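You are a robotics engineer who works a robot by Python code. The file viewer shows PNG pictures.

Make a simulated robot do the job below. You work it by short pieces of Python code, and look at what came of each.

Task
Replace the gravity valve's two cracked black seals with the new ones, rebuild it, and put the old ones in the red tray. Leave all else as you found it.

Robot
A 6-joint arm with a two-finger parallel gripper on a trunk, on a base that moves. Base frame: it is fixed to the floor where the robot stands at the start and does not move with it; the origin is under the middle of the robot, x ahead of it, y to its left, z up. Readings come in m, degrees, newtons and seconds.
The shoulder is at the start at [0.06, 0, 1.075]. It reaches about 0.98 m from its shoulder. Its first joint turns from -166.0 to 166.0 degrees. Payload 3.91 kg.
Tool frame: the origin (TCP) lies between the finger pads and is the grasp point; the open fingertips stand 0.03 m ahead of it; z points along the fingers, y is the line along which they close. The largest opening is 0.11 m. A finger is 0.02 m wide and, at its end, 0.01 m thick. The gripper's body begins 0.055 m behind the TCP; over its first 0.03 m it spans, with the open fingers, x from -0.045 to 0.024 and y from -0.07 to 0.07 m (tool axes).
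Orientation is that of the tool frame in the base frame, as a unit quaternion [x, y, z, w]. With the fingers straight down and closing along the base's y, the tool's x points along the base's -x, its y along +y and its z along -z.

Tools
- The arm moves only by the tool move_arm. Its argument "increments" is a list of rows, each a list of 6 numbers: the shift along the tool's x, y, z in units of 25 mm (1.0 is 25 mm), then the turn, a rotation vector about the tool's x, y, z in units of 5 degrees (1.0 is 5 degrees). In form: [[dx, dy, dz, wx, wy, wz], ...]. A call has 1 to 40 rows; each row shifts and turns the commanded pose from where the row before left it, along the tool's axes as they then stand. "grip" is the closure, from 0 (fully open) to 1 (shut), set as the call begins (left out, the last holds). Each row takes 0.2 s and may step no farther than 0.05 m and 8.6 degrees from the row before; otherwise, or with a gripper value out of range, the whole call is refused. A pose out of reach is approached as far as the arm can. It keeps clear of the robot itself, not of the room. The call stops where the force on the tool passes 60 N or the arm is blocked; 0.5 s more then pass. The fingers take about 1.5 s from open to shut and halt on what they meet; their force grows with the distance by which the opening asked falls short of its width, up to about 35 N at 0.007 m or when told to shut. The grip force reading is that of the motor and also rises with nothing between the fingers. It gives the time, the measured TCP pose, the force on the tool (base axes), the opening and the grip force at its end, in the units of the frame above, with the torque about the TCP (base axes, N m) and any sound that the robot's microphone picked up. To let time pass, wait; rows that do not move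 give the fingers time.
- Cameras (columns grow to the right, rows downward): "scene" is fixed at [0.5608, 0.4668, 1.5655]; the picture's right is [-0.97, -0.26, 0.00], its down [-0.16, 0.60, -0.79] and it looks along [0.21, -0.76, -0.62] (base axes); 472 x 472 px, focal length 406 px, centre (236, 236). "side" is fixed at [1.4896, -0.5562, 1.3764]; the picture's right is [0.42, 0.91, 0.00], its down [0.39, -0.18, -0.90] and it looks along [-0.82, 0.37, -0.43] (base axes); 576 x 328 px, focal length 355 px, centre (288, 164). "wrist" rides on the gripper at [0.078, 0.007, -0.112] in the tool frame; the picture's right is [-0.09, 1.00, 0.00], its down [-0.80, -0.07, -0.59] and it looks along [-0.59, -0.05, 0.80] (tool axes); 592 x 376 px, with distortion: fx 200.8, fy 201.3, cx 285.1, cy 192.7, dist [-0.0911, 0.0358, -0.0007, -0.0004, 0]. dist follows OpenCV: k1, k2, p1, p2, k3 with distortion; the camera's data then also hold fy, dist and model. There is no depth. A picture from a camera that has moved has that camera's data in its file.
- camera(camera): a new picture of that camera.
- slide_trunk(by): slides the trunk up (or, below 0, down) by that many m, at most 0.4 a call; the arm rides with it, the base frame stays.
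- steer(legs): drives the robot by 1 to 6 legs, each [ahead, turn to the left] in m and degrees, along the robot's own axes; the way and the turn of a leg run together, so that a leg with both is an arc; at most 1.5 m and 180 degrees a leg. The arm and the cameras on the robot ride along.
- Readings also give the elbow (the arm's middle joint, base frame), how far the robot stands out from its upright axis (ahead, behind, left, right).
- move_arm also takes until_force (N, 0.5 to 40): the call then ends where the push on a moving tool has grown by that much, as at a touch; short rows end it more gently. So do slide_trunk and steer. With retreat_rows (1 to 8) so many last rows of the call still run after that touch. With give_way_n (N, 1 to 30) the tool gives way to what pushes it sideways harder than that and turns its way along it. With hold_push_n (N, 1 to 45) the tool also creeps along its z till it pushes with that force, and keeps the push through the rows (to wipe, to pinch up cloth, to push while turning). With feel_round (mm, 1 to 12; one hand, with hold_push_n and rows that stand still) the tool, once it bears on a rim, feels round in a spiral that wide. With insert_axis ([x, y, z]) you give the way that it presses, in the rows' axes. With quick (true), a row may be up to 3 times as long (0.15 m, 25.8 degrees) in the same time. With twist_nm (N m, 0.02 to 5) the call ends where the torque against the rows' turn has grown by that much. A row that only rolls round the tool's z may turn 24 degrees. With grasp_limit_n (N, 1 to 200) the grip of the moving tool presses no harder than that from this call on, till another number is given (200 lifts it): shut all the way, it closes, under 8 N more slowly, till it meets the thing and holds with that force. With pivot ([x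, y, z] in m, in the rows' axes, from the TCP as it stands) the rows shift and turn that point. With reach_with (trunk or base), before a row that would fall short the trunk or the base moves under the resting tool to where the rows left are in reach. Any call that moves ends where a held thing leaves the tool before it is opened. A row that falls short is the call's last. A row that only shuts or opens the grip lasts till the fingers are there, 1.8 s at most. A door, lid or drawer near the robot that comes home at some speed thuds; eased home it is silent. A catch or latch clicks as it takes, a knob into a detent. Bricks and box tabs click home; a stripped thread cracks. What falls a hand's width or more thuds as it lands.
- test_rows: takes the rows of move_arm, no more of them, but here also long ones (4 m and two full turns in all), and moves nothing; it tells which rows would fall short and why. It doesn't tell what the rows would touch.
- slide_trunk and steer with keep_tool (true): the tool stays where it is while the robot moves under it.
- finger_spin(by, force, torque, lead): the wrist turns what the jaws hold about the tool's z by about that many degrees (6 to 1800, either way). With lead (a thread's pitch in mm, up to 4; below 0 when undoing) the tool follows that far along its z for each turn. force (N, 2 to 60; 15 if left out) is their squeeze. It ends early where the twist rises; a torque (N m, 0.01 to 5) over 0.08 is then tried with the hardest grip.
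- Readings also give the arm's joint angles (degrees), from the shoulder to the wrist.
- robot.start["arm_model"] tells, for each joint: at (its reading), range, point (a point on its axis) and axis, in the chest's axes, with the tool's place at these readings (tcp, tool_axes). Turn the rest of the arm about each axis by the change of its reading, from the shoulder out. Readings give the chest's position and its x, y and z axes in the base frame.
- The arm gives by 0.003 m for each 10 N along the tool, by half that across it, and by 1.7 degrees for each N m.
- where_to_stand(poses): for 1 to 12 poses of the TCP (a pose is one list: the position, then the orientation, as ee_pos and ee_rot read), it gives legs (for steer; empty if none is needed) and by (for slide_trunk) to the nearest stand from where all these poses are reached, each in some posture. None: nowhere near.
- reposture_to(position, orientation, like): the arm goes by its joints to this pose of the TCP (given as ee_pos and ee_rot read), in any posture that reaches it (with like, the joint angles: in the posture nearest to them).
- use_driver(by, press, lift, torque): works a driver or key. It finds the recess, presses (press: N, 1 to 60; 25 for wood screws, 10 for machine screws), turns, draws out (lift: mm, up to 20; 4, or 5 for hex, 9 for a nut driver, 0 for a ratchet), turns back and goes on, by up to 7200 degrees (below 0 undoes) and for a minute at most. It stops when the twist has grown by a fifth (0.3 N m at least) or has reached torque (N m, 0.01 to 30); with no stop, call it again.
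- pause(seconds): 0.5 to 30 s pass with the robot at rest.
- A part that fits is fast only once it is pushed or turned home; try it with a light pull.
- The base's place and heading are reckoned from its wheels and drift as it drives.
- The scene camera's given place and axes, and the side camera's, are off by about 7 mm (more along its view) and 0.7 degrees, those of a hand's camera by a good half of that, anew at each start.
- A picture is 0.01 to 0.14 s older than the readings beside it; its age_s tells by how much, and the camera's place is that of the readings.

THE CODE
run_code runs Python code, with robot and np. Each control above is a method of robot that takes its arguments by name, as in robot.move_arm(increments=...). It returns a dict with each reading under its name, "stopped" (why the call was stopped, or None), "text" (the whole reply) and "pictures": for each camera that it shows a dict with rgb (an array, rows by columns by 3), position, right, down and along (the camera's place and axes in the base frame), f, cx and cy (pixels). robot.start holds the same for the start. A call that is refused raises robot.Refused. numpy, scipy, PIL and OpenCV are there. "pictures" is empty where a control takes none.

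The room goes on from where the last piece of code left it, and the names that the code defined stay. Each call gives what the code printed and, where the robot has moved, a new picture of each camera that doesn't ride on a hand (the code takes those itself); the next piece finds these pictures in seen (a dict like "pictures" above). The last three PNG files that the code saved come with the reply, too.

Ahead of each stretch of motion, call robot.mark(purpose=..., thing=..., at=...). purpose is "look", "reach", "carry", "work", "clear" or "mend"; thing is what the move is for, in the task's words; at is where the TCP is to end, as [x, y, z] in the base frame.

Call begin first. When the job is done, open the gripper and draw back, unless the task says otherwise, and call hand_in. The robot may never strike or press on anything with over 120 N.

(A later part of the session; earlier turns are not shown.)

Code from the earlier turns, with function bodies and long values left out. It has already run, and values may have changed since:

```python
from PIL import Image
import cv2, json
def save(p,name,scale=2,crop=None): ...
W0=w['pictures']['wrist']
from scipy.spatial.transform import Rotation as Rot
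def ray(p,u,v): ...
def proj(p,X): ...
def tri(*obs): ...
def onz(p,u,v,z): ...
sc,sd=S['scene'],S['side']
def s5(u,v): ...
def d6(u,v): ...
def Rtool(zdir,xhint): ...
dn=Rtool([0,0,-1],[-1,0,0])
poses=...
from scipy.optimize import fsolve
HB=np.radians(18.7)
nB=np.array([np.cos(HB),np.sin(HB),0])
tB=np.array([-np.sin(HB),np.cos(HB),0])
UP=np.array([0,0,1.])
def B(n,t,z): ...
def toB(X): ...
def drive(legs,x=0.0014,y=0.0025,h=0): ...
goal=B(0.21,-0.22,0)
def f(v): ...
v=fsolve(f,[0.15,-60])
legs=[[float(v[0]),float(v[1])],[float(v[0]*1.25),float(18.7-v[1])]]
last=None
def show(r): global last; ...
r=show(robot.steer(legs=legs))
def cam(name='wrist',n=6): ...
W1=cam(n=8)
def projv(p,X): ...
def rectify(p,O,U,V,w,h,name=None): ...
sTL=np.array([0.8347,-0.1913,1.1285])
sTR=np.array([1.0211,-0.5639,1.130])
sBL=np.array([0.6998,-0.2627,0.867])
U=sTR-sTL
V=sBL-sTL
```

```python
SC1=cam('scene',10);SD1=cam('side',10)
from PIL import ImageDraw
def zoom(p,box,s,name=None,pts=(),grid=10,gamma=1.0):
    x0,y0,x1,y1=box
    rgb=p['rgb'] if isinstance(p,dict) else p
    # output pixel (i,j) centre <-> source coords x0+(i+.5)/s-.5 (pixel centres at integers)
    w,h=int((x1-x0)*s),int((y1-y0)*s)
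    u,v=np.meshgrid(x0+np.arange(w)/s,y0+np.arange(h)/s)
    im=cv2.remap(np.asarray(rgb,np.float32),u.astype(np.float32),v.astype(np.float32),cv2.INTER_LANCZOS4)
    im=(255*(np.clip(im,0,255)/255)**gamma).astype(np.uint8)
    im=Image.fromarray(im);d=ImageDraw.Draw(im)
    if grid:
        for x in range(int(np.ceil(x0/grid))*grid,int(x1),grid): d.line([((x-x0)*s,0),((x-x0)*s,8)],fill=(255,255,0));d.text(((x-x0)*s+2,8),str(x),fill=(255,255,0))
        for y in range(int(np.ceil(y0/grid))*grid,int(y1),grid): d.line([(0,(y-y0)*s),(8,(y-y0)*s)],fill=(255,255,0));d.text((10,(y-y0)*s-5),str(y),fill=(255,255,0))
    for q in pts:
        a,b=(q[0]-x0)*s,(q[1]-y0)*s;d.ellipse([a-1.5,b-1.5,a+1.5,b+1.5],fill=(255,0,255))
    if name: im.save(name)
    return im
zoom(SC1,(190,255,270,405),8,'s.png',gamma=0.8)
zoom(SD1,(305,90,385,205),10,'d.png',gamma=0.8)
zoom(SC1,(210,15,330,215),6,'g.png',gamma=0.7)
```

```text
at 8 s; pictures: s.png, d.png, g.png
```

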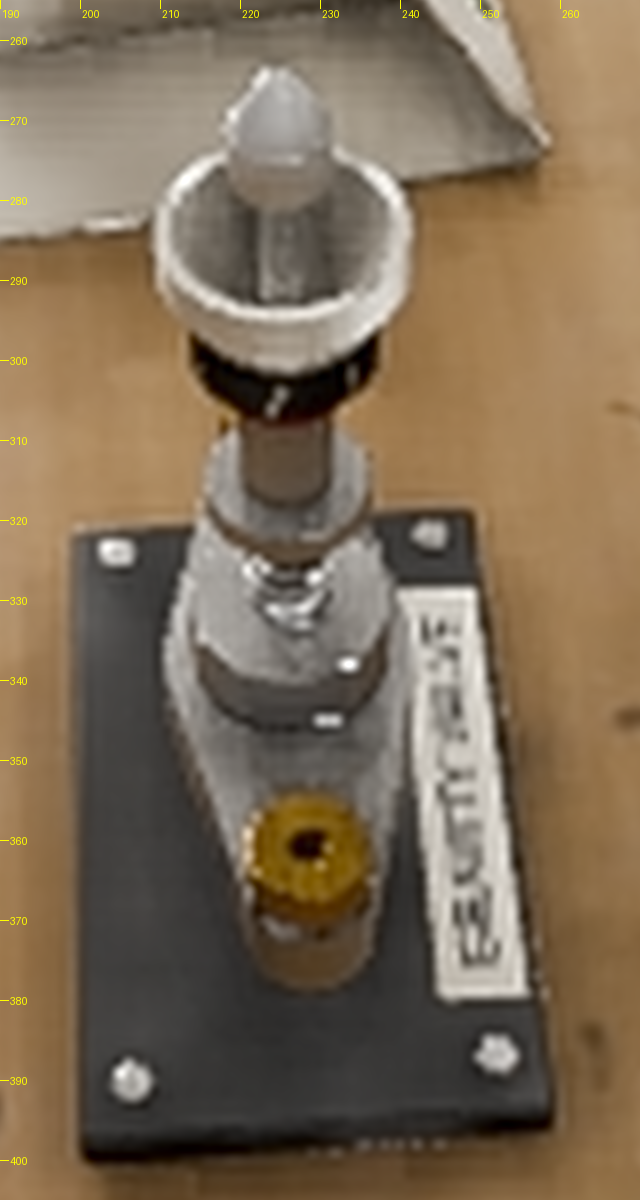

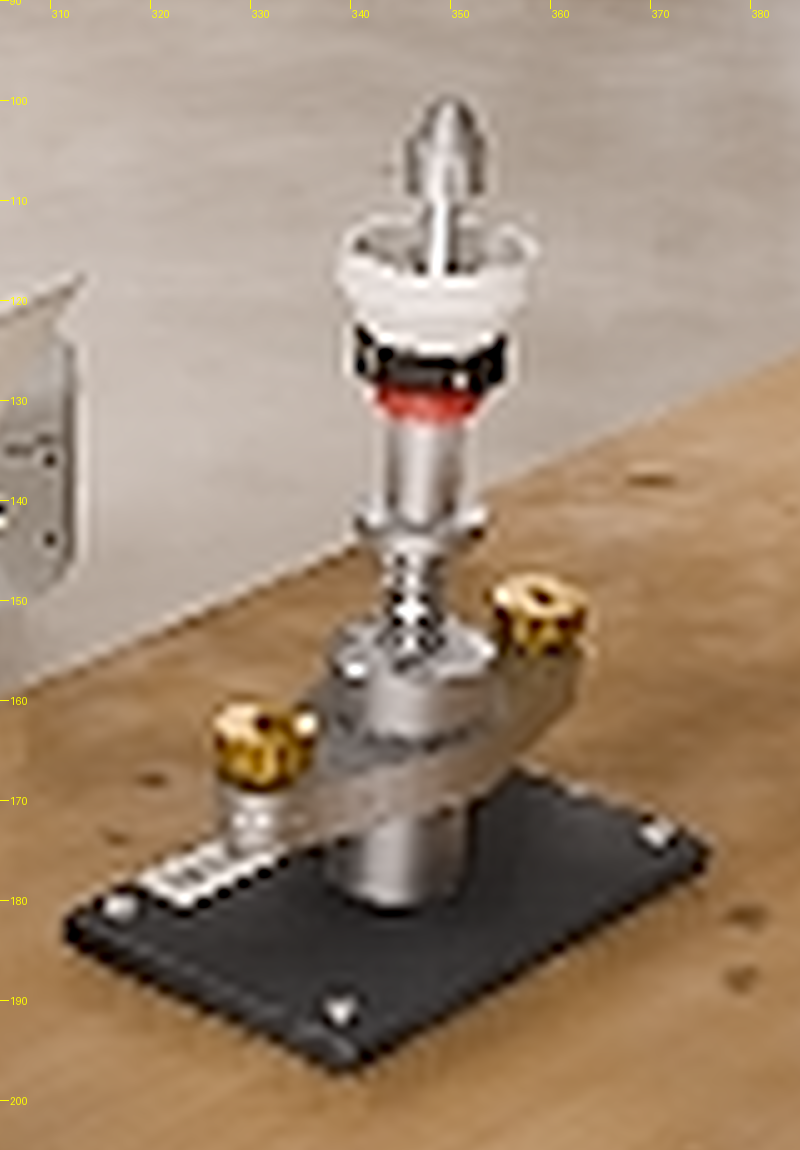

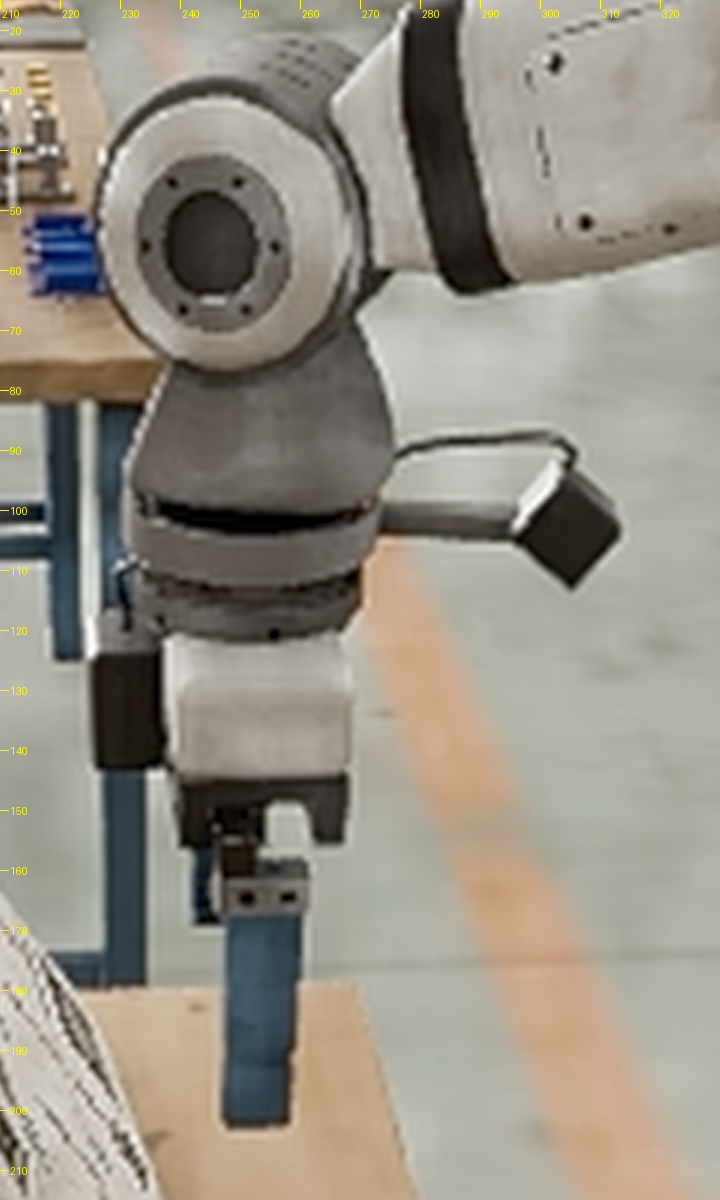

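```python
from scipy.optimize import least_squares
from scipy import ndimage as ndi
def blob(p,u,v,r=4,sign=-1,iters=4):
    g=np.asarray(p['rgb'],float).mean(2)
    for _ in range(iters):
        R=int(np.ceil(r*1.7))+1
        x0,y0=int(round(u))-R,int(round(v))-R
        if x0<0 or y0<0 or x0+2*R>=g.shape[1] or y0+2*R>=g.shape[0]: return None
        sub=g[y0:y0+2*R+1,x0:x0+2*R+1];yy,xx=np.mgrid[y0:y0+2*R+1,x0:x0+2*R+1]
        d=np.hypot(xx-u,yy-v);ring=(d>r)&(d<r*1.6+0.5)
        bg=np.median(sub[ring]);w=sign*(sub-bg)*(d<=r);m=w.max()
        if m<=0: return None
        w=np.clip(w-0.3*m,0,None);u,v=(w*xx).sum()/w.sum(),(w*yy).sum()/w.sum()
    return float(u),float(v),float(m)
zoom(W1,(230,0,592,260),4,'w.png',grid=20,gamma=0.8)
zoom(SC1,(0,180,360,472),3.6,'s.png',grid=20)
zoom(SD1,(200,110,576,328),3.6,'d.png',grid=20)
```

```text
at 8 s; pictures: w.png, s.png, d.png
```

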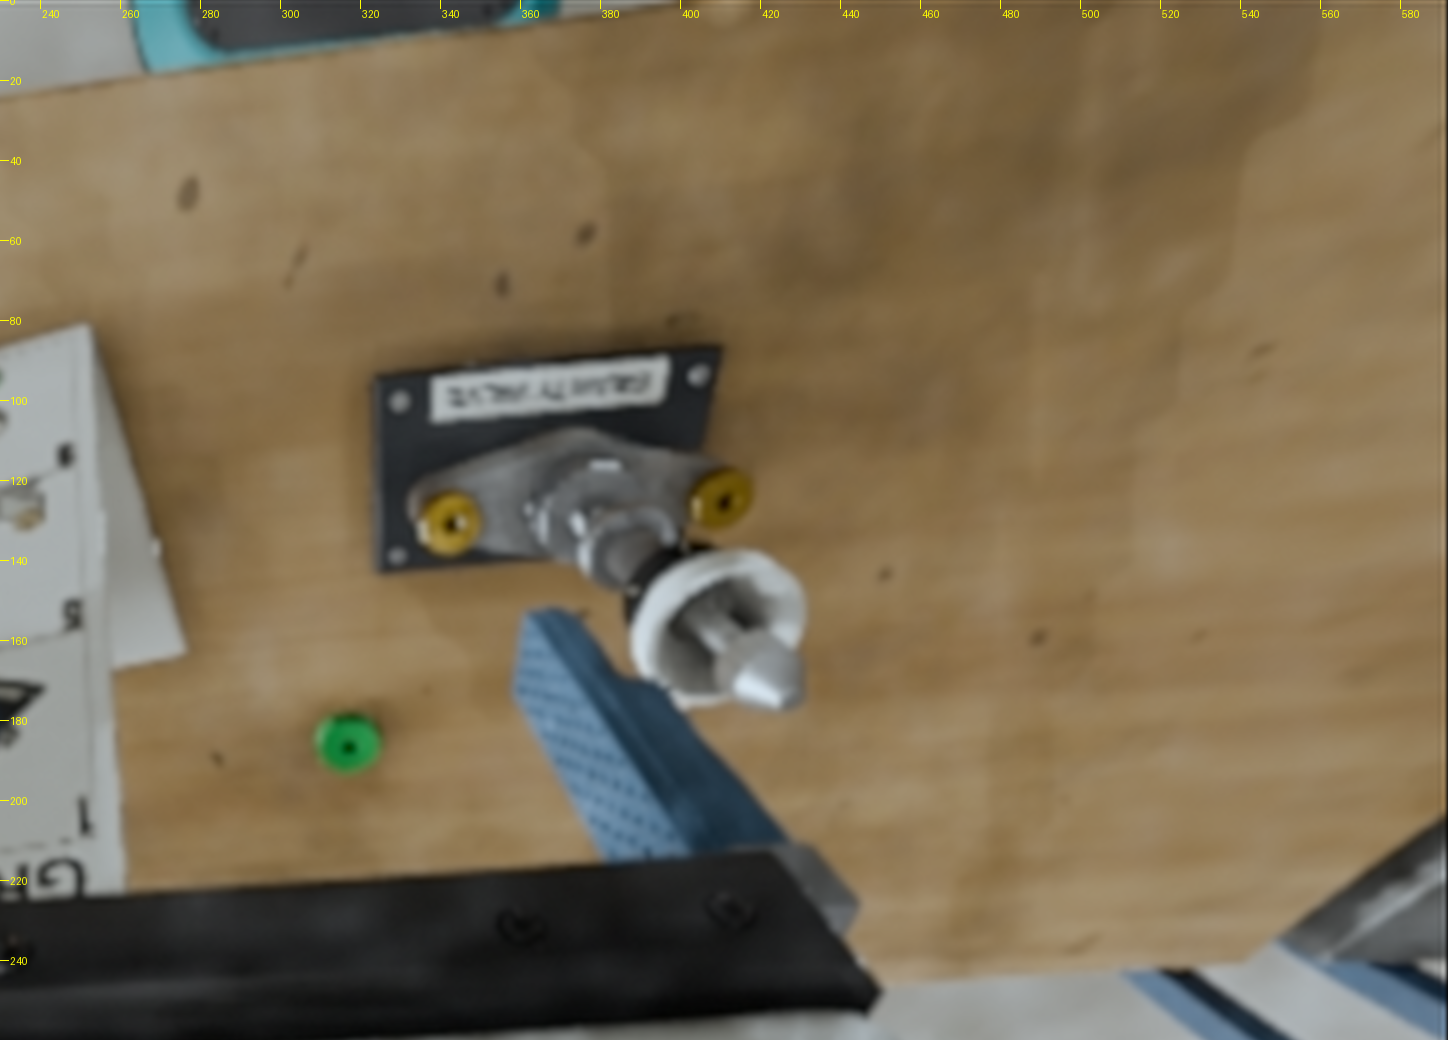

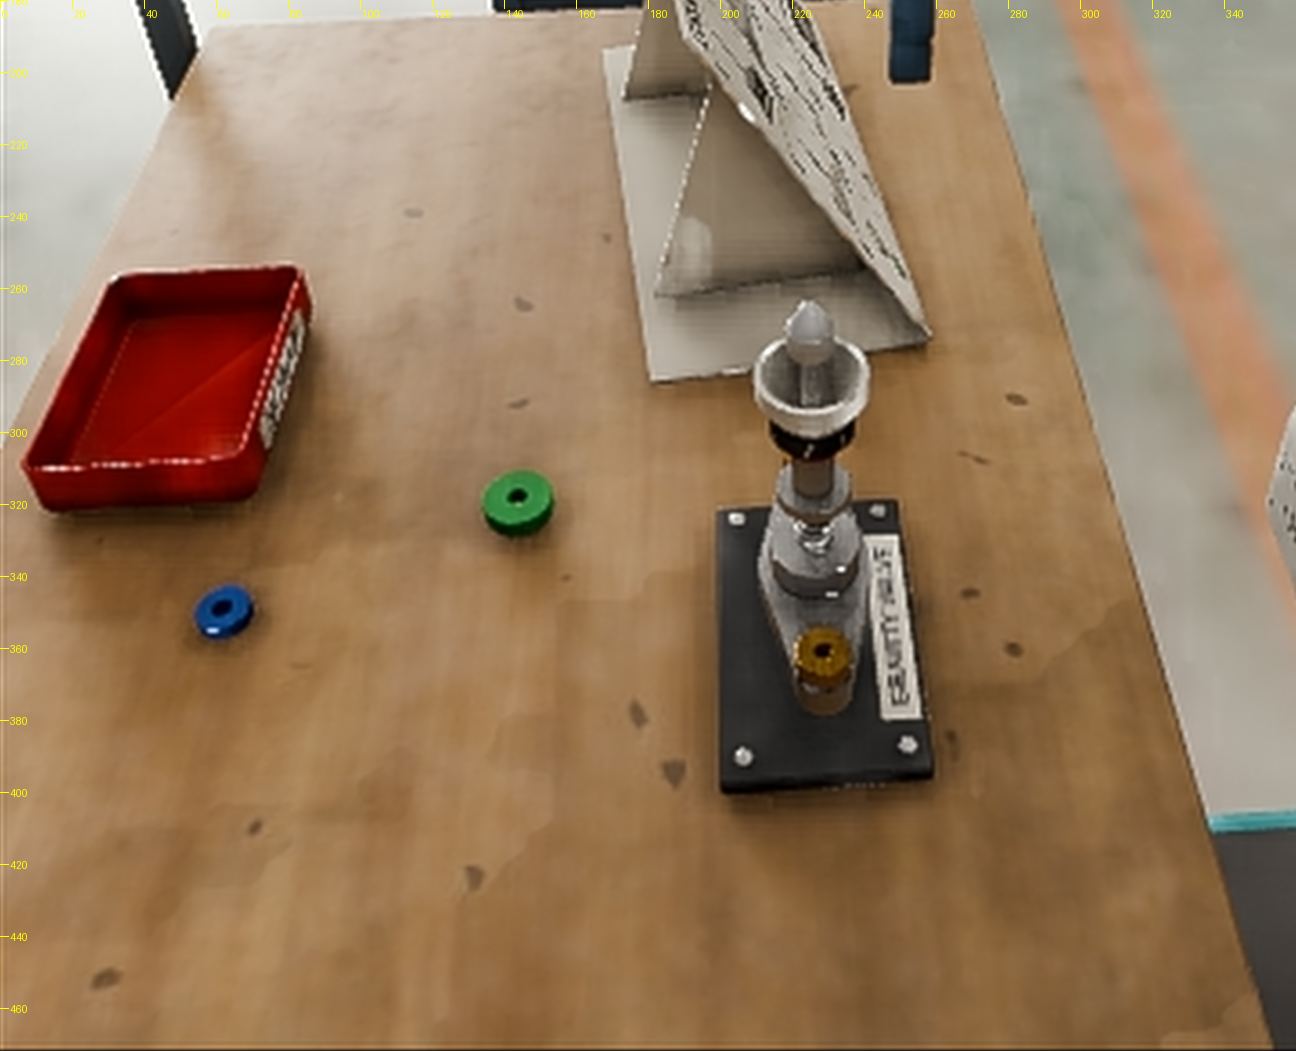

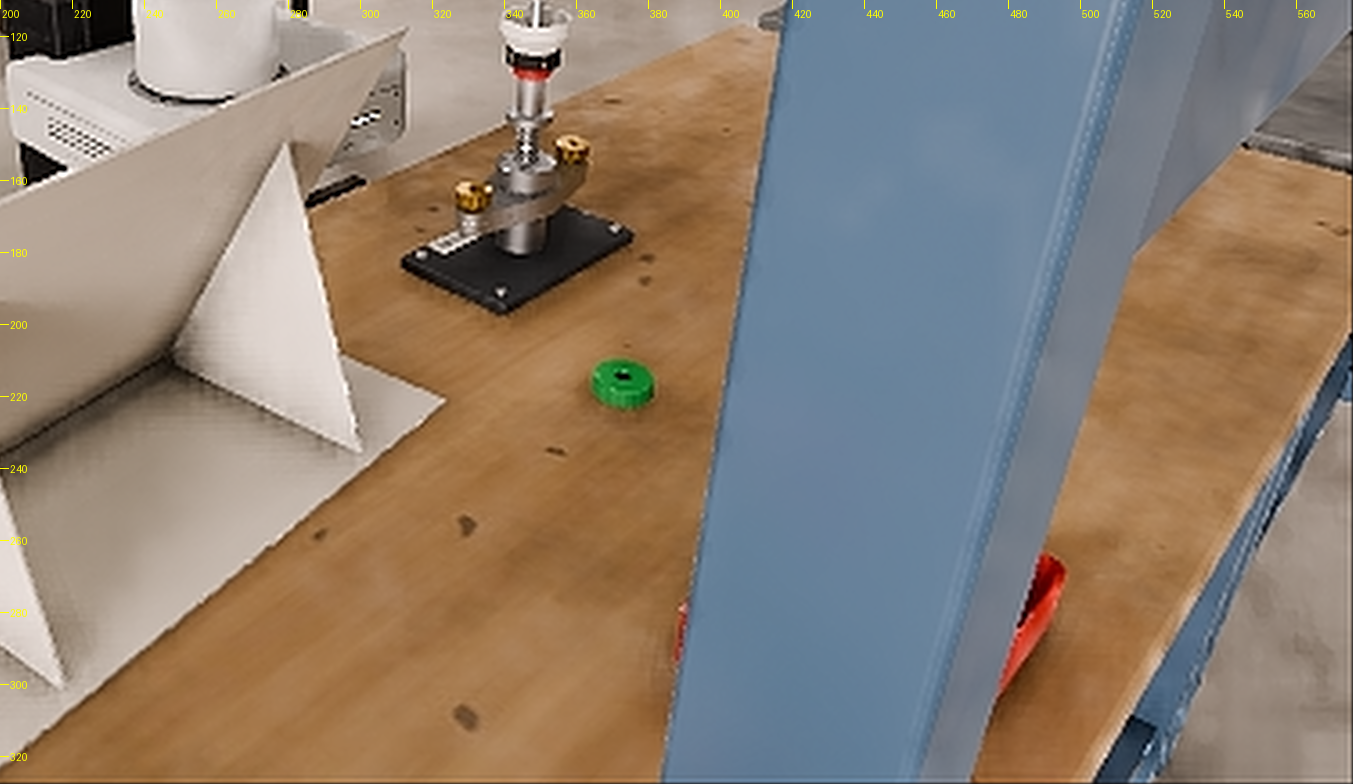

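```python
PICS={'sc':SC1,'sd':SD1,'W1':W1}
OBS=[]  # (pic, landmark, u, v, sigma)
def ob(pic,lm,u,v,r=None,sign=-1,sig=0.35,src=None):
    if r:
        b=blob(src if src is not None else PICS[pic],u,v,r,sign)
        if b is None: print('no blob',pic,lm);return
        if np.hypot(b[0]-u,b[1]-v)>2.5: print('moved',pic,lm,b)
        u,v=b[:2]
    OBS[:]=[o for o in OBS if not(o[0]==pic and o[1]==lm)]
    OBS.append((pic,lm,u,v,sig))
for lm,u,v,r in [('k1',282.3,290.8,4),('k3',269.4,344.7,3.5),('k4',281.5,360.2,3.5),('k6',177.2,378.2,5),('k7',187.1,394.6,5),('k8',131.7,423.8,5),('k9',145.2,264.4,4),('k10',144,292.2,4),('k11',168.4,246,3),('k12',115,239.2,4),('k13',70.6,409.7,3.5),('k14',29.5,451.8,5.5),('k15',157.3,340.3,2)]: ob('sc',lm,u,v,r)
for lm,u,v in [('sBR',204.7,324.1),('sFR',243.7,321.8),('sBL',206.4,390),('sFL',252,386.7)]: ob('sc',lm,u,v,3.2,+1,0.5)
ob('sc','nutL',228.4,360.6,3,-1,0.5);ob('sc','green',143.7,317.6,3.5,-1,0.5);ob('sc','signB',180.7,285.6,sig=0.8);ob('sc','tiptop',224.1,265,sig=0.7);ob('sc','blue',61.5,348.6,3,-1,0.5)
for lm,u,v,r in [('k3',316.6,173.7,2.5),('k4',320.2,168,2.5),('k6',379,187.8,2.8),('k7',379.7,181.5,2.8),('k9',329.7,255.8,4),('k10',354.3,235.3,3.5),('k11',289,258.6,3),('k12',329.5,309.3,5),('k15',374.2,205.8,1.8)]: ob('sd',lm,u,v,r)
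for lm,u,v in [('sBR',338.9,191),('sFR',317,180.5),('sBL',370.7,173.3)]: ob('sd',lm,u,v,2.3,+1,0.5)
ob('sd','nutL',359,149.7,sig=0.5);ob('sd','nutR',331.3,162,sig=0.6);ob('sd','green',373,214.2,2.5,-1,0.5);ob('sd','signB',323.8,221.3,sig=0.8);ob('sd','tiptop',349.9,100,sig=0.7)
for lm,u,v,r in [('k1',277,48.3,5.5),('k3',355.5,71.2,4),('k4',376.5,58.3,4),('k8',451,143.5,3),('k10',284.3,189.7,3)]: ob('W1',lm,u,v,r)
OBS[:]=[o for o in OBS if not(o[0]=='W1' and o[1]=='k8')]
for lm,u,v in [('sBR',329.3,138.7),('sFR',330,100.2),('sFL',404.7,93.6)]: ob('W1',lm,u,v,3.2,+1,0.5)
ob('W1','nutL',411,125.6,3,-1,0.5);ob('W1','nutR',342.8,131,2.5,-1,0.5);ob('W1','green',317.2,186.7,2.5,-1,0.5);ob('W1','signB',276.3,163,sig=0.8);ob('W1','tiptop',426,175.3,sig=1.2)
def Rc(p):
    M=np.c_[p['right'],p['down'],p['along']];u,s,vt=np.linalg.svd(M);return u@vt
CAL={'w':np.zeros(6),'sc':np.zeros(6),'sd':np.zeros(6),'odo':np.zeros(3)}
def corr(p,cal=None,extra=None):
    cal=cal or CAL
    kind='w' if 'dist' in p else ('sc' if p['f']>400 else 'sd')
    R=Rc(p);c=cal[kind];pos=np.array(p['position'])+R@c[:3];R=R@Rot.from_rotvec(c[3:]).as_matrix()
    if kind!='w':
        o=cal['odo'];Z=Rot.from_rotvec([0,0,o[2]]).as_matrix();ctr=np.array([0.272,-0.153,0])
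        pos=Z@(pos-ctr)+ctr+[o[0],o[1],0];R=Z@R
    if extra is not None:
        pos=pos+extra[:3];R=Rot.from_rotvec(extra[3:]).as_matrix()@R
    q=dict(p);q.update(position=pos,right=R[:,0],down=R[:,1],along=R[:,2]);return q
LM={};EXTRA={};FIXED=[] # FIXED: (pic, X, u, v, sigma): known points (on the hand)
TOOLOBS=[] # (tool point, u, v, sigma) in the wrist picture
WNOM=dict(W1)
def BA(verbose=True):
    global ZT
    names=sorted({o[1] for o in OBS})
    for n in names:
        if n not in LM:
            ob_=[(corr(PICS[o[0]]),o[2],o[3]) for o in OBS if o[1]==n]
            LM[n]=tri(*ob_)[0] if len(ob_)>1 and n[0]!='k' else onz(*ob_[0],0.865)
    wp=[k for k in PICS if 'dist' in PICS[k] and any(o[0]==k for o in OBS)]
    x0=np.r_[CAL['w'],CAL['sc'],CAL['sd'],CAL['odo'],0.865,np.concatenate([LM[n] for n in names]),np.concatenate([EXTRA.get(k,np.zeros(6)) for k in wp])]
    idx={n:i for i,n in enumerate(names)}
    grp={k:[o for o in OBS if o[0]==k] for k in PICS}
    def unpack(x):
        cal={'w':x[:6],'sc':x[6:12],'sd':x[12:18],'odo':x[18:21]};L=x[22:22+3*len(names)].reshape(-1,3);E=x[22+3*len(names):].reshape(-1,6)
        return cal,x[21],L,E
    def res(x,det=False):
        cal,zt,L,E=unpack(x);r=[];D={}
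        for k,os in grp.items():
            if not os: continue
            q=corr(PICS[k],cal,E[wp.index(k)] if k in wp else None)
            u,v=projv(q,L[[idx[o[1]] for o in os]]);a=np.array([o[2:] for o in os])
            r+=[(u-a[:,0])/a[:,2],(v-a[:,1])/a[:,2]];D[k]={o[1]:(round(float(u[i]-o[2]),1),round(float(v[i]-o[3]),1)) for i,o in enumerate(os)}
        for k,X,u,v,s in FIXED:
            e=proj(corr(PICS[k],cal),X)-[u,v];r.append(e/s);D.setdefault('fixed',[]).append(np.round(e,1).tolist())
        if TOOLOBS:
            q=corr(WTOOL,cal)
            for X,u,v,s in TOOLOBS:
                e=proj(q,X)-[u,v];r.append(e/s);D.setdefault('tool',[]).append(np.round(e,1).tolist())
        if det: return D
        r+=[cal['w'][:3]/0.003,cal['w'][3:]/0.006]
        for k in('sc','sd'): r+=[cal[k][:3]/np.array([0.005,0.005,0.009]),cal[k][3:]/0.01]
        r+=[cal['odo']/[0.015,0.015,0.02],(E/([0.0004]*3+[0.0012]*3)).ravel()]
        r.append(np.array([(L[idx[n],2]-zt)/0.0002 for n in names if n[0]=='k']))
        r.append(np.array([(L[idx[n],2]-LM[n][2])/0.5 for n in names]))
        for a,b in SAMEZ:
            if a in idx and b in idx: r.append([(L[idx[a],2]-L[idx[b],2])/0.0003])
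        if ZTOUCH: r.append([(zt-ZTOUCH)/0.0004])
        return np.concatenate(r)
    s=least_squares(res,x0,loss='soft_l1',f_scale=1.5,x_scale=0.001)
    cal,ZT,L,E=unpack(s.x)
    for k in cal: CAL[k]=cal[k].copy()
    for n in names: LM[n]=L[idx[n]].copy()
    for i,k in enumerate(wp): EXTRA[k]=E[i].copy()
    C=np.linalg.pinv(s.jac.T@s.jac);sd_=np.sqrt(np.diag(C))
    print('cost',round(s.cost,1),'n',len(s.fun),'ZT',round(ZT,4),round(sd_[21],4));print({k:np.round(v*1000,1).tolist() for k,v in CAL.items()},'sd w',np.round(sd_[:6]*1000,1))
    for n in names:
        if n[0]!='k': print(n,LM[n],'B',toB(LM[n]),'sd',np.round(sd_[22+3*idx[n]:25+3*idx[n]]*1000,1))
    if verbose:
        for k,v in res(s.x,True).items(): print(k,v if isinstance(v,list) else {a:b for a,b in v.items() if max(map(abs,b))>0.55})
SAMEZ=[('sBR','sFR'),('sBL','sFL'),('sBR','sBL'),('nutL','nutR')];ZTOUCH=None
BA()
def pose(r=None):
    r=r or last;return np.array(r['ee_pos'],float),Rot.from_quat(r['ee_rot'])
p_,R_=pose()
print(R_.inv().apply(W1['position']-p_),(R_.inv().as_matrix()@Rc(W1)).T)
p0,R0=pose(robot.start);print(R0.inv().apply(W0['position']-p0),(R0.inv().as_matrix()@Rc(W0)).T)
zoom(W1,(150,140,450,280),5,'w.png',grid=10,gamma=0.6)
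```

```text
cost 5.4 n 169 ZT 0.8572 0.0051
{'w': [-0.5, 1.4, -2.4, -1.0, -0.7, -1.8], 'sc': [1.2, 4.5, 8.4, -6.3, 8.3, 5.6], 'sd': [1.7, 2.8, 0.7, -1.8, 1.8, 3.6], 'odo': [2.4, 15.4, -2.7]} sd w [3.  3.  3.3 4.7 5.5 5.7]
blue [1.0328 0.078  0.865 ] B [ 1.0033 -0.2573  0.865 ] sd [338.3 288.7 500. ]
green [ 0.903  -0.035   0.8698] B [ 0.8441 -0.3226  0.8698] sd [4.6 4.6 5.1]
nutL [0.6827 0.0706 0.9413] B [ 0.6693 -0.152   0.9413] sd [4.  4.7 4.5]
nutR [ 0.7247 -0.0531  0.9414] B [ 0.6694 -0.2826  0.9414] sd [3.9 4.1 4.5]
sBL [0.7188 0.095  0.8715] B [ 0.7114 -0.1405  0.8715] sd [4.3 4.9 5. ]
sBR [ 0.7691 -0.0504  0.8714] B [ 0.7123 -0.2943  0.8714] sd [4.1 4.3 5. ]
sFL [0.6386 0.0677 0.8715] B [ 0.6266 -0.1406  0.8715] sd [4.1 4.8 5. ]
sFR [ 0.6892 -0.0773  0.8714] B [ 0.628  -0.2942  0.8714] sd [3.9 4.1 5. ]
signB [ 0.8633 -0.1546  0.8599] B [ 0.7682 -0.4232  0.8599] sd [4.6 4.4 5.3]
tiptop [0.705  0.0078 1.108 ] B [ 0.6703 -0.2187  1.108 ] sd [3.9 4.3 3.6]
sc {}
sd {}
W1 {}
[ 0.0804  0.0069 -0.1125] [[-0.0873  0.9962 -0.0016]
 [-0.8016 -0.0712 -0.5937]
 [-0.5915 -0.0506  0.8047]]
[ 0.078   0.0077 -0.1128] [[-0.0886  0.9961 -0.0015]
 [-0.8015 -0.0722 -0.5936]
 [-0.5914 -0.0514  0.8047]]
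at 8 s; pictures: w.png
```

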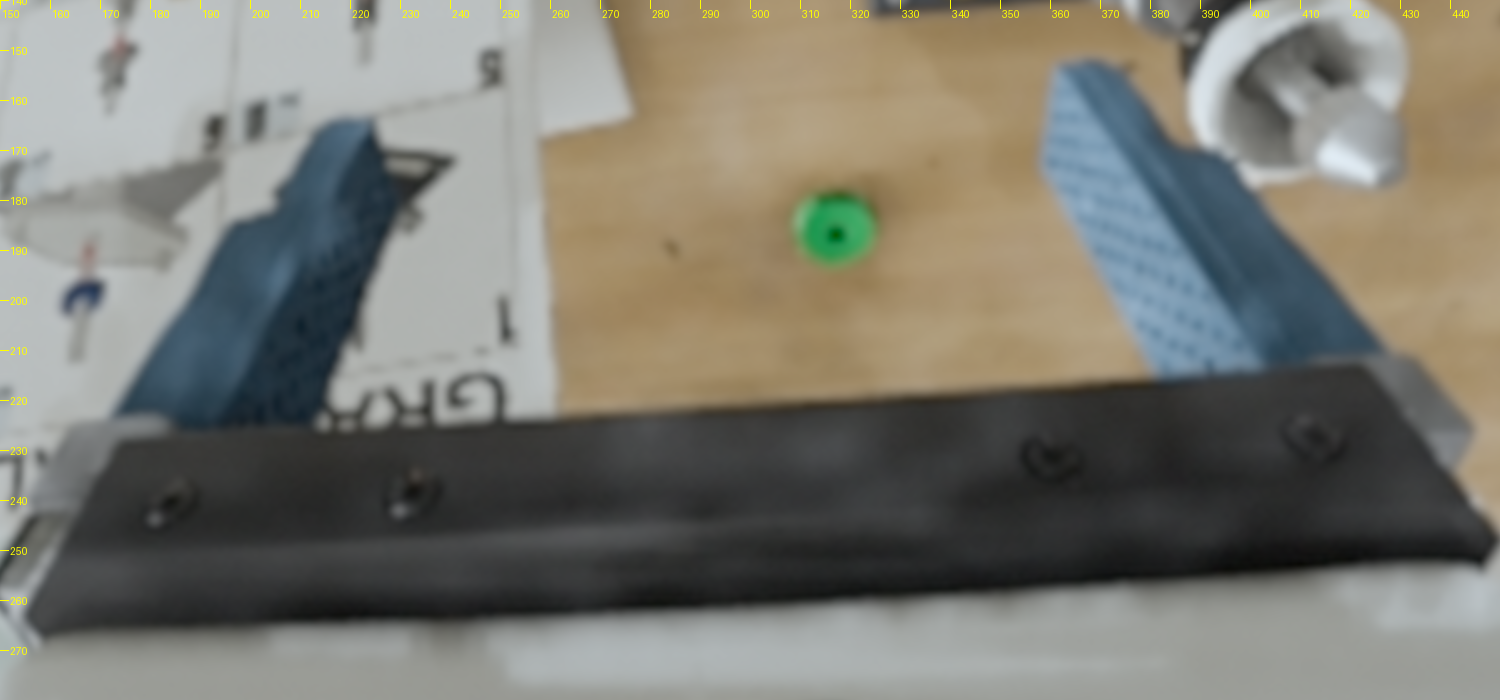

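```python
Rw=(R0.inv().as_matrix()@Rc(W0)+R_.inv().as_matrix()@Rc(W1))/2;u_,s_,vt_=np.linalg.svd(Rw);Rw=u_@vt_
PW=np.array([0.0783,0.0072,-0.1123])
WTOOL={k:W1[k] for k in('f','fy','cx','cy','dist')};WTOOL.update(position=PW,right=Rw[:,0],down=Rw[:,1],along=Rw[:,2])
for X in [(0.01,0.055,0.03),(-0.01,0.055,0.03),(0.01,-0.055,0.03),(-0.01,-0.055,0.03),(0.01,0.065,0.03),(0.01,-0.065,0.03),(0,0,0),(0,0,0.02),(0,0,0.03),(0.024,0.07,-0.055),(0.024,-0.07,-0.055)]: print(X,proj(WTOOL,X))
pts=[p_+R_.apply([x,y,0.03]) for x in(-0.01,0.01) for y in(-0.065,-0.055,0.055,0.065)]
a=zoom(SC1,(235,160,275,215),12,pts=[proj(corr(SC1),X) for X in pts])
b=zoom(SD1,(262,40,330,95),12,pts=[proj(corr(SD1),X) for X in pts])
def hcat(ims,name):
    im=Image.new('RGB',(sum(i.width for i in ims),max(i.height for i in ims)));x=0
    for i in ims: im.paste(i,(x,0));x+=i.width
    im.save(name)
hcat([a,b],'s.png')
pts=[proj(WTOOL,[x,y,0.03]) for x in(-0.01,0.01) for y in(-0.065,-0.055,0.055,0.065)]
hcat([zoom(W1,(195,150,245,210),12,pts=pts,gamma=0.6),zoom(W1,(345,140,395,200),12,pts=pts,gamma=0.6)],'w.png')
AM=robot.start['arm_model'];JI=[0,1,3,4,5,6]
AX=np.array(AM['axis'])[JI];AX/=np.linalg.norm(AX,axis=1)[:,None];PT=np.array(AM['point'])[JI];AT=np.array(AM['at'])[JI];RG=np.array(AM['range'])[JI]
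T0=np.array(AM['tool_axes']).T
CH=np.array([0.2725,-0.153,1.0745]);CR=Rot.from_euler('z',18.0,degrees=True)
def fk(q,dz=0):
    p=np.array(AM['tcp']);R=Rot.from_matrix(T0)
    for i in range(5,-1,-1):
        r=Rot.from_rotvec(AX[i]*np.radians(q[i]-AT[i]));p=PT[i]+r.apply(p-PT[i]);R=r*R
    return CH+[0,0,dz]+CR.apply(p),CR*R
def ik(p,R,q0,dz=0):
    def f(q):
        a,b=fk(q,dz);return np.r_[(a-p)*1000,np.degrees((b*R.inv()).as_rotvec())*3,(q-q0)*1e-3]
    s=least_squares(f,np.clip(q0,RG[:,0]+.01,RG[:,1]-.01),bounds=(RG[:,0],RG[:,1]));return np.round(s.x,0),round(float(np.linalg.norm(s.fun[:6])),1)
def qnow(r=None): return np.array((r or last)['joint angles'])[JI]
print(fk(qnow())[0],fk(qnow())[1].as_quat())
```

```text
(0.01, 0.055, 0.03) [354.4028 149.5304]
(-0.01, 0.055, 0.03) [351.7765 171.9251]
(0.01, -0.055, 0.03) [214.6299 160.896 ]
(-0.01, -0.055, 0.03) [221.359  181.8305]
(0.01, 0.065, 0.03) [367.2544 148.6297]
(0.01, -0.065, 0.03) [202.6972 162.0015]
(0, 0, 0) [284.4291 187.7183]
(0, 0, 0.02) [284.4593 172.6491]
(0, 0, 0.03) [284.472  166.2573]
(0.024, 0.07, -0.055) [455.8244 205.3313]
(0.024, -0.07, -0.055) [117.3263 227.6015]
[ 0.7015 -0.1699  1.1942] [-0.1553  0.9879  0.0008  0.0002]
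at 8 s; pictures: s.png, w.png
```

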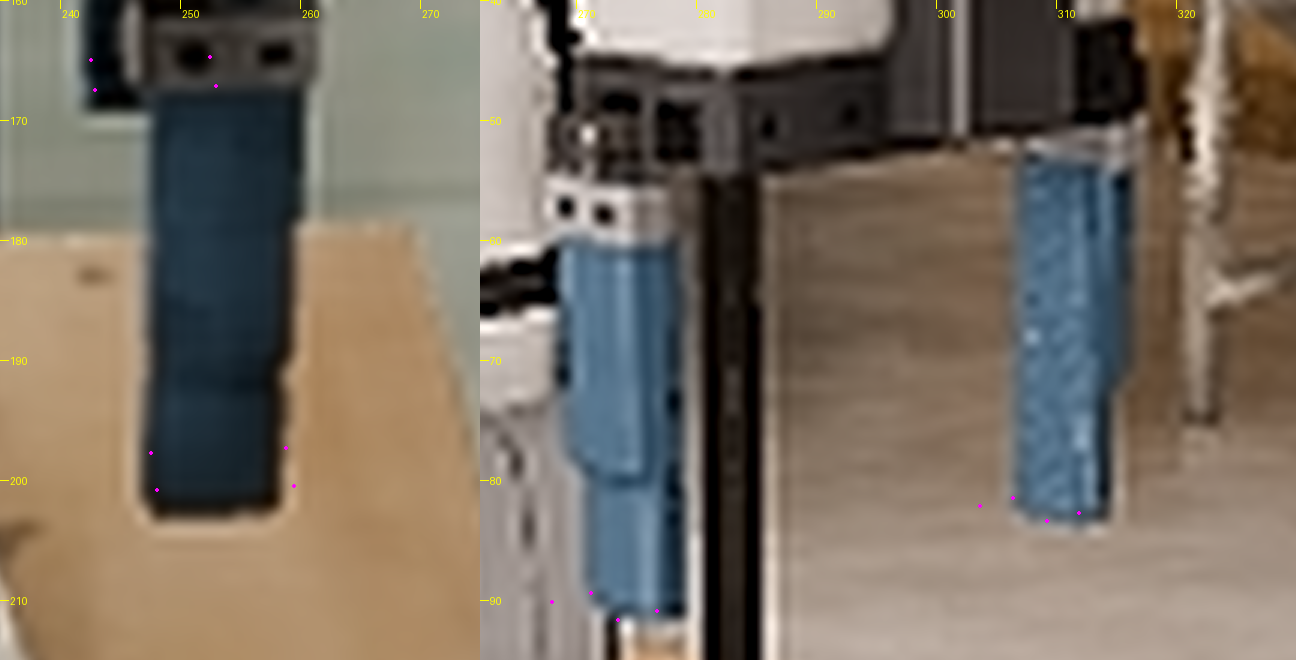

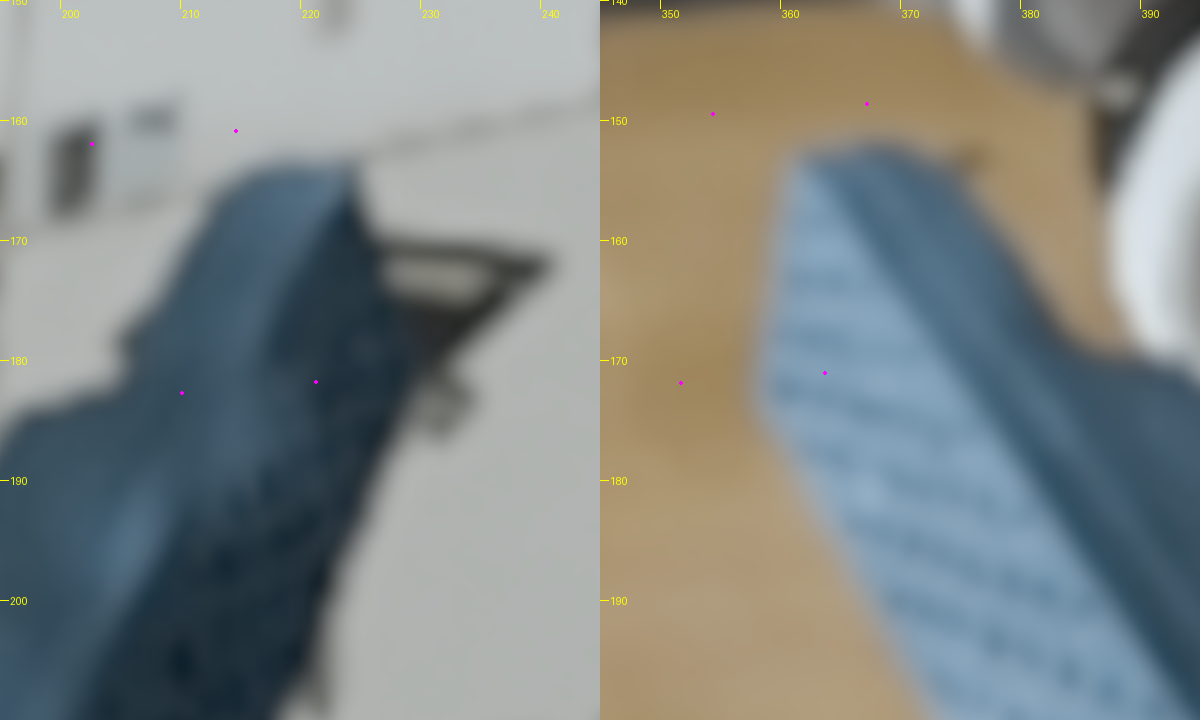

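```python
TOOLOBS[:]=[((0.0095,0.055,0.03),360.5,152.6,0.7),((-0.0095,0.055,0.03),357.5,174,0.7),((0.0095,-0.055,0.03),224.6,163.3,0.7),((-0.0095,-0.055,0.03),230,182.5,1.0)]
pe=np.array([0.7017,-0.1692,1.1938])
def T(x): return pe+R_.apply(x)
FIXED[:]=[('sc',T([0,0.0645,0.03]),252.5,203,0.8),('sc',T([-0.0095,-0.055,0.03]),242,169,1.0),('sd',T([0,-0.06,0.03]),275,90.4,0.7),('sd',T([0,0.06,0.03]),310.3,82.7,0.7)]
BA()
def Rb(el,az,flip=False):
    # fingers point el degrees below level, toward bench azimuth az (0 = into the bench, + = left); camera underneath/behind
    h=np.cos(np.radians(az))*nB+np.sin(np.radians(az))*tB;e=np.radians(el)
    z=np.cos(e)*h-np.sin(e)*UP;x=-np.sin(e)*h-np.cos(e)*UP
    if flip:x=-x
    return Rot.from_matrix(np.c_[x,np.cross(z,x),z])
V=(LM['nutL']+LM['nutR'])/2;print('V',V,toB(V),'shoulder',toB(CH+CR.apply([0.06,0,0])))
for dz in(0,-0.15):
  for el,az,fl in[(90,0,0),(48,0,0),(48,-30,0),(48,-45,0),(48,-60,0),(40,-30,1),(40,-45,1),(40,-60,1)]:
    q=np.array([0,20,110,0 if az==0 else 60,60,0 if not fl else 120.]);out=[]
    for z in(1.15,1.08,1.0,0.93):
        R=Rb(el,az,fl);q,e=ik(np.r_[V[:2],z]-0.02*R.apply([0,0,1]),R,q,dz);out.append((q.astype(int).tolist(),e))
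    print(dz,el,az,fl,out)
```

```text
cost 8.0 n 185 ZT 0.8583 0.0028
{'w': [-6.0, -1.1, -4.5, -0.8, -2.3, -3.1], 'sc': [1.2, 3.4, 9.9, -6.4, 8.3, 5.0], 'sd': [1.7, 2.2, 1.4, -1.8, 1.2, 3.8], 'odo': [0.5, 9.0, -2.6]} sd w [0.9 0.7 0.9 3.9 4.8 3.9]
blue [1.031  0.0701 0.865 ] B [ 0.9991 -0.2642  0.865 ] sd [338.2 288.5 500. ]
green [ 0.9007 -0.0422  0.8708] B [ 0.8397 -0.3288  0.8708] sd [2.2 2.  2.9]
nutL [0.6808 0.0631 0.9422] B [ 0.6651 -0.1585  0.9422] sd [1.5 2.  2.3]
nutR [ 0.7227 -0.0603  0.9422] B [ 0.6652 -0.2888  0.9422] sd [1.4 1.5 2.3]
sBL [0.7169 0.0875 0.8724] B [ 0.7071 -0.147   0.8724] sd [1.9 2.3 2.7]
sBR [ 0.7671 -0.0577  0.8724] B [ 0.7081 -0.3006  0.8724] sd [1.6 1.7 2.7]
sFL [0.6368 0.06   0.8724] B [ 0.6225 -0.1473  0.8724] sd [1.7 2.2 2.8]
sFR [ 0.6873 -0.0846  0.8724] B [ 0.6239 -0.3005  0.8724] sd [1.4 1.5 2.7]
signB [ 0.8612 -0.1616  0.8609] B [ 0.7639 -0.4292  0.8609] sd [2.3 2.  3.2]
tiptop [0.703  0.0005 1.1086] B [ 0.6661 -0.2249  1.1086] sd [1.4 1.7 1.5]
sc {}
sd {}
W1 {}
fixed [[-0.1, -0.3], [-0.1, 0.2], [0.1, 0.1], [-0.0, -0.3]]
tool [[-0.1, 0.3], [0.1, -0.6], [-0.2, -0.0], [0.1, 0.1]]
V [0.7017 0.0014 0.9422] [ 0.6651 -0.2237  0.9422] shoulder [ 0.2691 -0.233   1.0745]
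0 90 0 0 [([-2, 0, 111, 0, 69, 1], 0.0), ([-2, 4, 119, 0, 58, 1], 0.0), ([-2, 10, 125, 0, 45, 1], 0.0), ([-2, 18, 128, 0, 33, 1], 0.0)]
0 48 0 0 [([-3, -19, 138, -5, 19, 6], 0.0), ([-3, -12, 146, -17, 5, 19], 0.0), ([-3, 0, 147, 20, -5, -18], 19.9), ([-3, 14, 147, 6, -15, -4], 32.1)]
0 48 -30 0 [([-18, -14, 134, -50, 40, 82], 0.0), ([-18, -7, 141, -66, 33, 101], 0.0), ([-18, 4, 147, -93, 30, 133], 0.0), ([-19, 17, 147, -111, 33, 155], 8.6)]
0 48 -45 0 [([-22, -9, 130, -51, 52, 97], 0.0), ([-22, -3, 137, -60, 45, 111], 0.0), ([-22, 8, 142, -76, 39, 132], 0.0), ([-22, 19, 144, -93, 38, 154], 0.0)]
0 48 -60 0 [([-24, -3, 125, -48, 63, 108], 0.0), ([-24, 2, 131, -54, 56, 119], 0.0), ([-24, 12, 136, -63, 48, 134], 0.0), ([-24, 22, 138, -74, 44, 150], 0.0)]
0 40 -30 1 [([-22, -14, 139, 114, -41, 99], 0.0), ([-22, -7, 145, 96, -37, 121], 0.0), ([-22, 7, 147, 82, -38, 142], 12.3), ([-23, 21, 147, 68, -43, 161], 19.0)]
0 40 -45 1 [([-26, -8, 133, 118, -55, 109], 0.0), ([-26, -1, 139, 108, -50, 124], 0.0), ([-26, 10, 144, 94, -46, 146], 0.0), ([-26, 23, 145, 81, -47, 164], 0.0)]
0 40 -60 1 [([-28, -2, 127, 123, -66, 117], 0.0), ([-28, 5, 133, 118, -60, 129], 0.0), ([-28, 15, 137, 110, -54, 144], 0.0), ([-28, 26, 138, 101, -51, 159], 0.0)]
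-0.15 90 0 0 [([-2, -1, 90, 0, 92, 1], 0.0), ([-2, -2, 101, 0, 81, 1], 0.0), ([-2, 0, 111, 0, 69, 1], 0.0), ([-2, 4, 119, 0, 58, 1], 0.0)]
-0.15 48 0 0 [([-3, -24, 118, -2, 44, 3], 0.0), ([-3, -23, 128, -3, 33, 4], 0.0), ([-3, -19, 138, -5, 19, 6], 0.0), ([-3, -12, 146, -17, 5, 19], 0.0)]
-0.15 48 -30 0 [([-18, -19, 114, -35, 59, 60], 0.0), ([-18, -18, 124, -40, 50, 68], 0.0), ([-18, -14, 134, -50, 40, 82], 0.0), ([-18, -7, 141, -66, 33, 101], 0.0)]
-0.15 48 -45 0 [([-23, -14, 111, -41, 70, 77], 0.0), ([-23, -13, 120, -44, 62, 85], 0.0), ([-22, -9, 130, -51, 52, 97], 0.0), ([-22, -3, 137, -60, 45, 111], 0.0)]
-0.15 48 -60 0 [([-24, -9, 106, -42, 80, 90], 0.0), ([-24, -7, 115, -44, 72, 98], 0.0), ([-24, -3, 125, -48, 63, 108], 0.0), ([-24, 2, 131, -54, 56, 119], 0.0)]
-0.15 40 -30 1 [([6, -28, 127, 18, 28, 172], 89.2), ([4, -26, 137, 21, 15, 172], 83.3), ([-22, -14, 139, 114, -41, 99], 0.0), ([-22, -7, 145, 96, -37, 121], 0.0)]
-0.15 40 -45 1 [([8, -29, 130, 24, 23, 172], 127.5), ([4, -26, 141, 30, 6, 172], 119.2), ([-26, -8, 133, 118, -55, 109], 0.0), ([-26, -1, 139, 108, -50, 124], 0.0)]
-0.15 40 -60 1 [([8, -29, 134, 33, 12, 172], 164.5), ([-28, -7, 118, 127, -74, 105], 0.0), ([-28, -2, 127, 123, -66, 117], 0.0), ([-28, 5, 133, 118, -60, 129], 0.0)]
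at 8 s; pictures: none, as the robot has not moved
```

```python
def circ(c,z,r,n=48):
    a=np.linspace(0,2*np.pi,n);return np.c_[c[0]+r*np.cos(a),c[1]+r*np.sin(a),np.full(n,z)]
def over(p,box,s,curves,gamma=0.8,grid=10,cols=((255,0,255),(0,255,255),(0,255,0),(255,128,0))):
    im=zoom(p,box,s,gamma=gamma,grid=grid);d=ImageDraw.Draw(im)
    for i,C in enumerate(curves):
        u,v=projv(p,np.asarray(C,float))
        for a,b in zip((u-box[0])*s,(v-box[1])*s): d.ellipse([a-.7,b-.7,a+.7,b+.7],fill=cols[i%len(cols)])
    return im
def cp(k): return corr(PICS[k],extra=EXTRA.get(k))
V=np.array([0.7022,0.0011,0])
prof=[(1.1085,0.003),(1.096,0.011),(1.083,0.011),(1.066,0.0275),(1.058,0.0275),(1.042,0.0205),(1.030,0.0205),(1.020,0.015),(0.985,0.0105),(0.985,0.019),(0.979,0.019),(0.945,0.023),(0.929,0.023),(0.873,0.018)]
cv=[circ(V,z,r) for z,r in prof]+[circ(LM[n],z,0.014) for n in('nutL','nutR') for z in(0.942,0.929)]
hcat([over(cp('sd'),(320,92,370,187),12,cv),over(cp('sc'),(200,258,250,385),9,cv)],'s.png')
for z in np.arange(1.11,0.86,-0.01): print(round(z,3),proj(cp('sd'),[V[0],V[1],z]),proj(cp('sc'),[V[0],V[1],z]))
```

```text
1.11 [349.8772  99.596 ] [224.6509 264.7301]
1.1 [349.6098 103.1826] [224.7498 269.2347]
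1.09 [349.3448 106.7371] [224.8468 273.656 ]
1.08 [349.0822 110.2599] [224.9421 277.9963]
1.07 [348.8219 113.7515] [225.0356 282.2578]
1.06 [348.5639 117.2123] [225.1275 286.4427]
1.05 [348.3081 120.6427] [225.2177 290.553 ]
1.04 [348.0546 124.0431] [225.3063 294.5906]
1.03 [347.8033 127.4139] [225.3934 298.5576]
1.02 [347.5542 130.7555] [225.4789 302.4556]
1.01 [347.3072 134.0682] [225.563  306.2866]
1.0 [347.0623 137.3524] [225.6456 310.0522]
0.99 [346.8196 140.6085] [225.7269 313.754 ]
0.98 [346.5789 143.8368] [225.8068 317.3938]
0.97 [346.3402 147.0378] [225.8853 320.9729]
0.96 [346.1036 150.2117] [225.9626 324.493 ]
0.95 [345.869  153.3589] [226.0386 327.9555]
0.94 [345.6363 156.4797] [226.1133 331.3618]
0.93 [345.4056 159.5745] [226.1869 334.7132]
0.92 [345.1768 162.6435] [226.2592 338.0111]
0.91 [344.9498 165.6872] [226.3305 341.2567]
0.9 [344.7248 168.7057] [226.4006 344.4513]
0.89 [344.5016 171.6995] [226.4696 347.596 ]
0.88 [344.2802 174.6688] [226.5376 350.6921]
0.87 [344.0606 177.6139] [226.6045 353.7406]
0.86 [343.8428 180.5352] [226.6704 356.7426]
at 8 s; pictures: s.png
```

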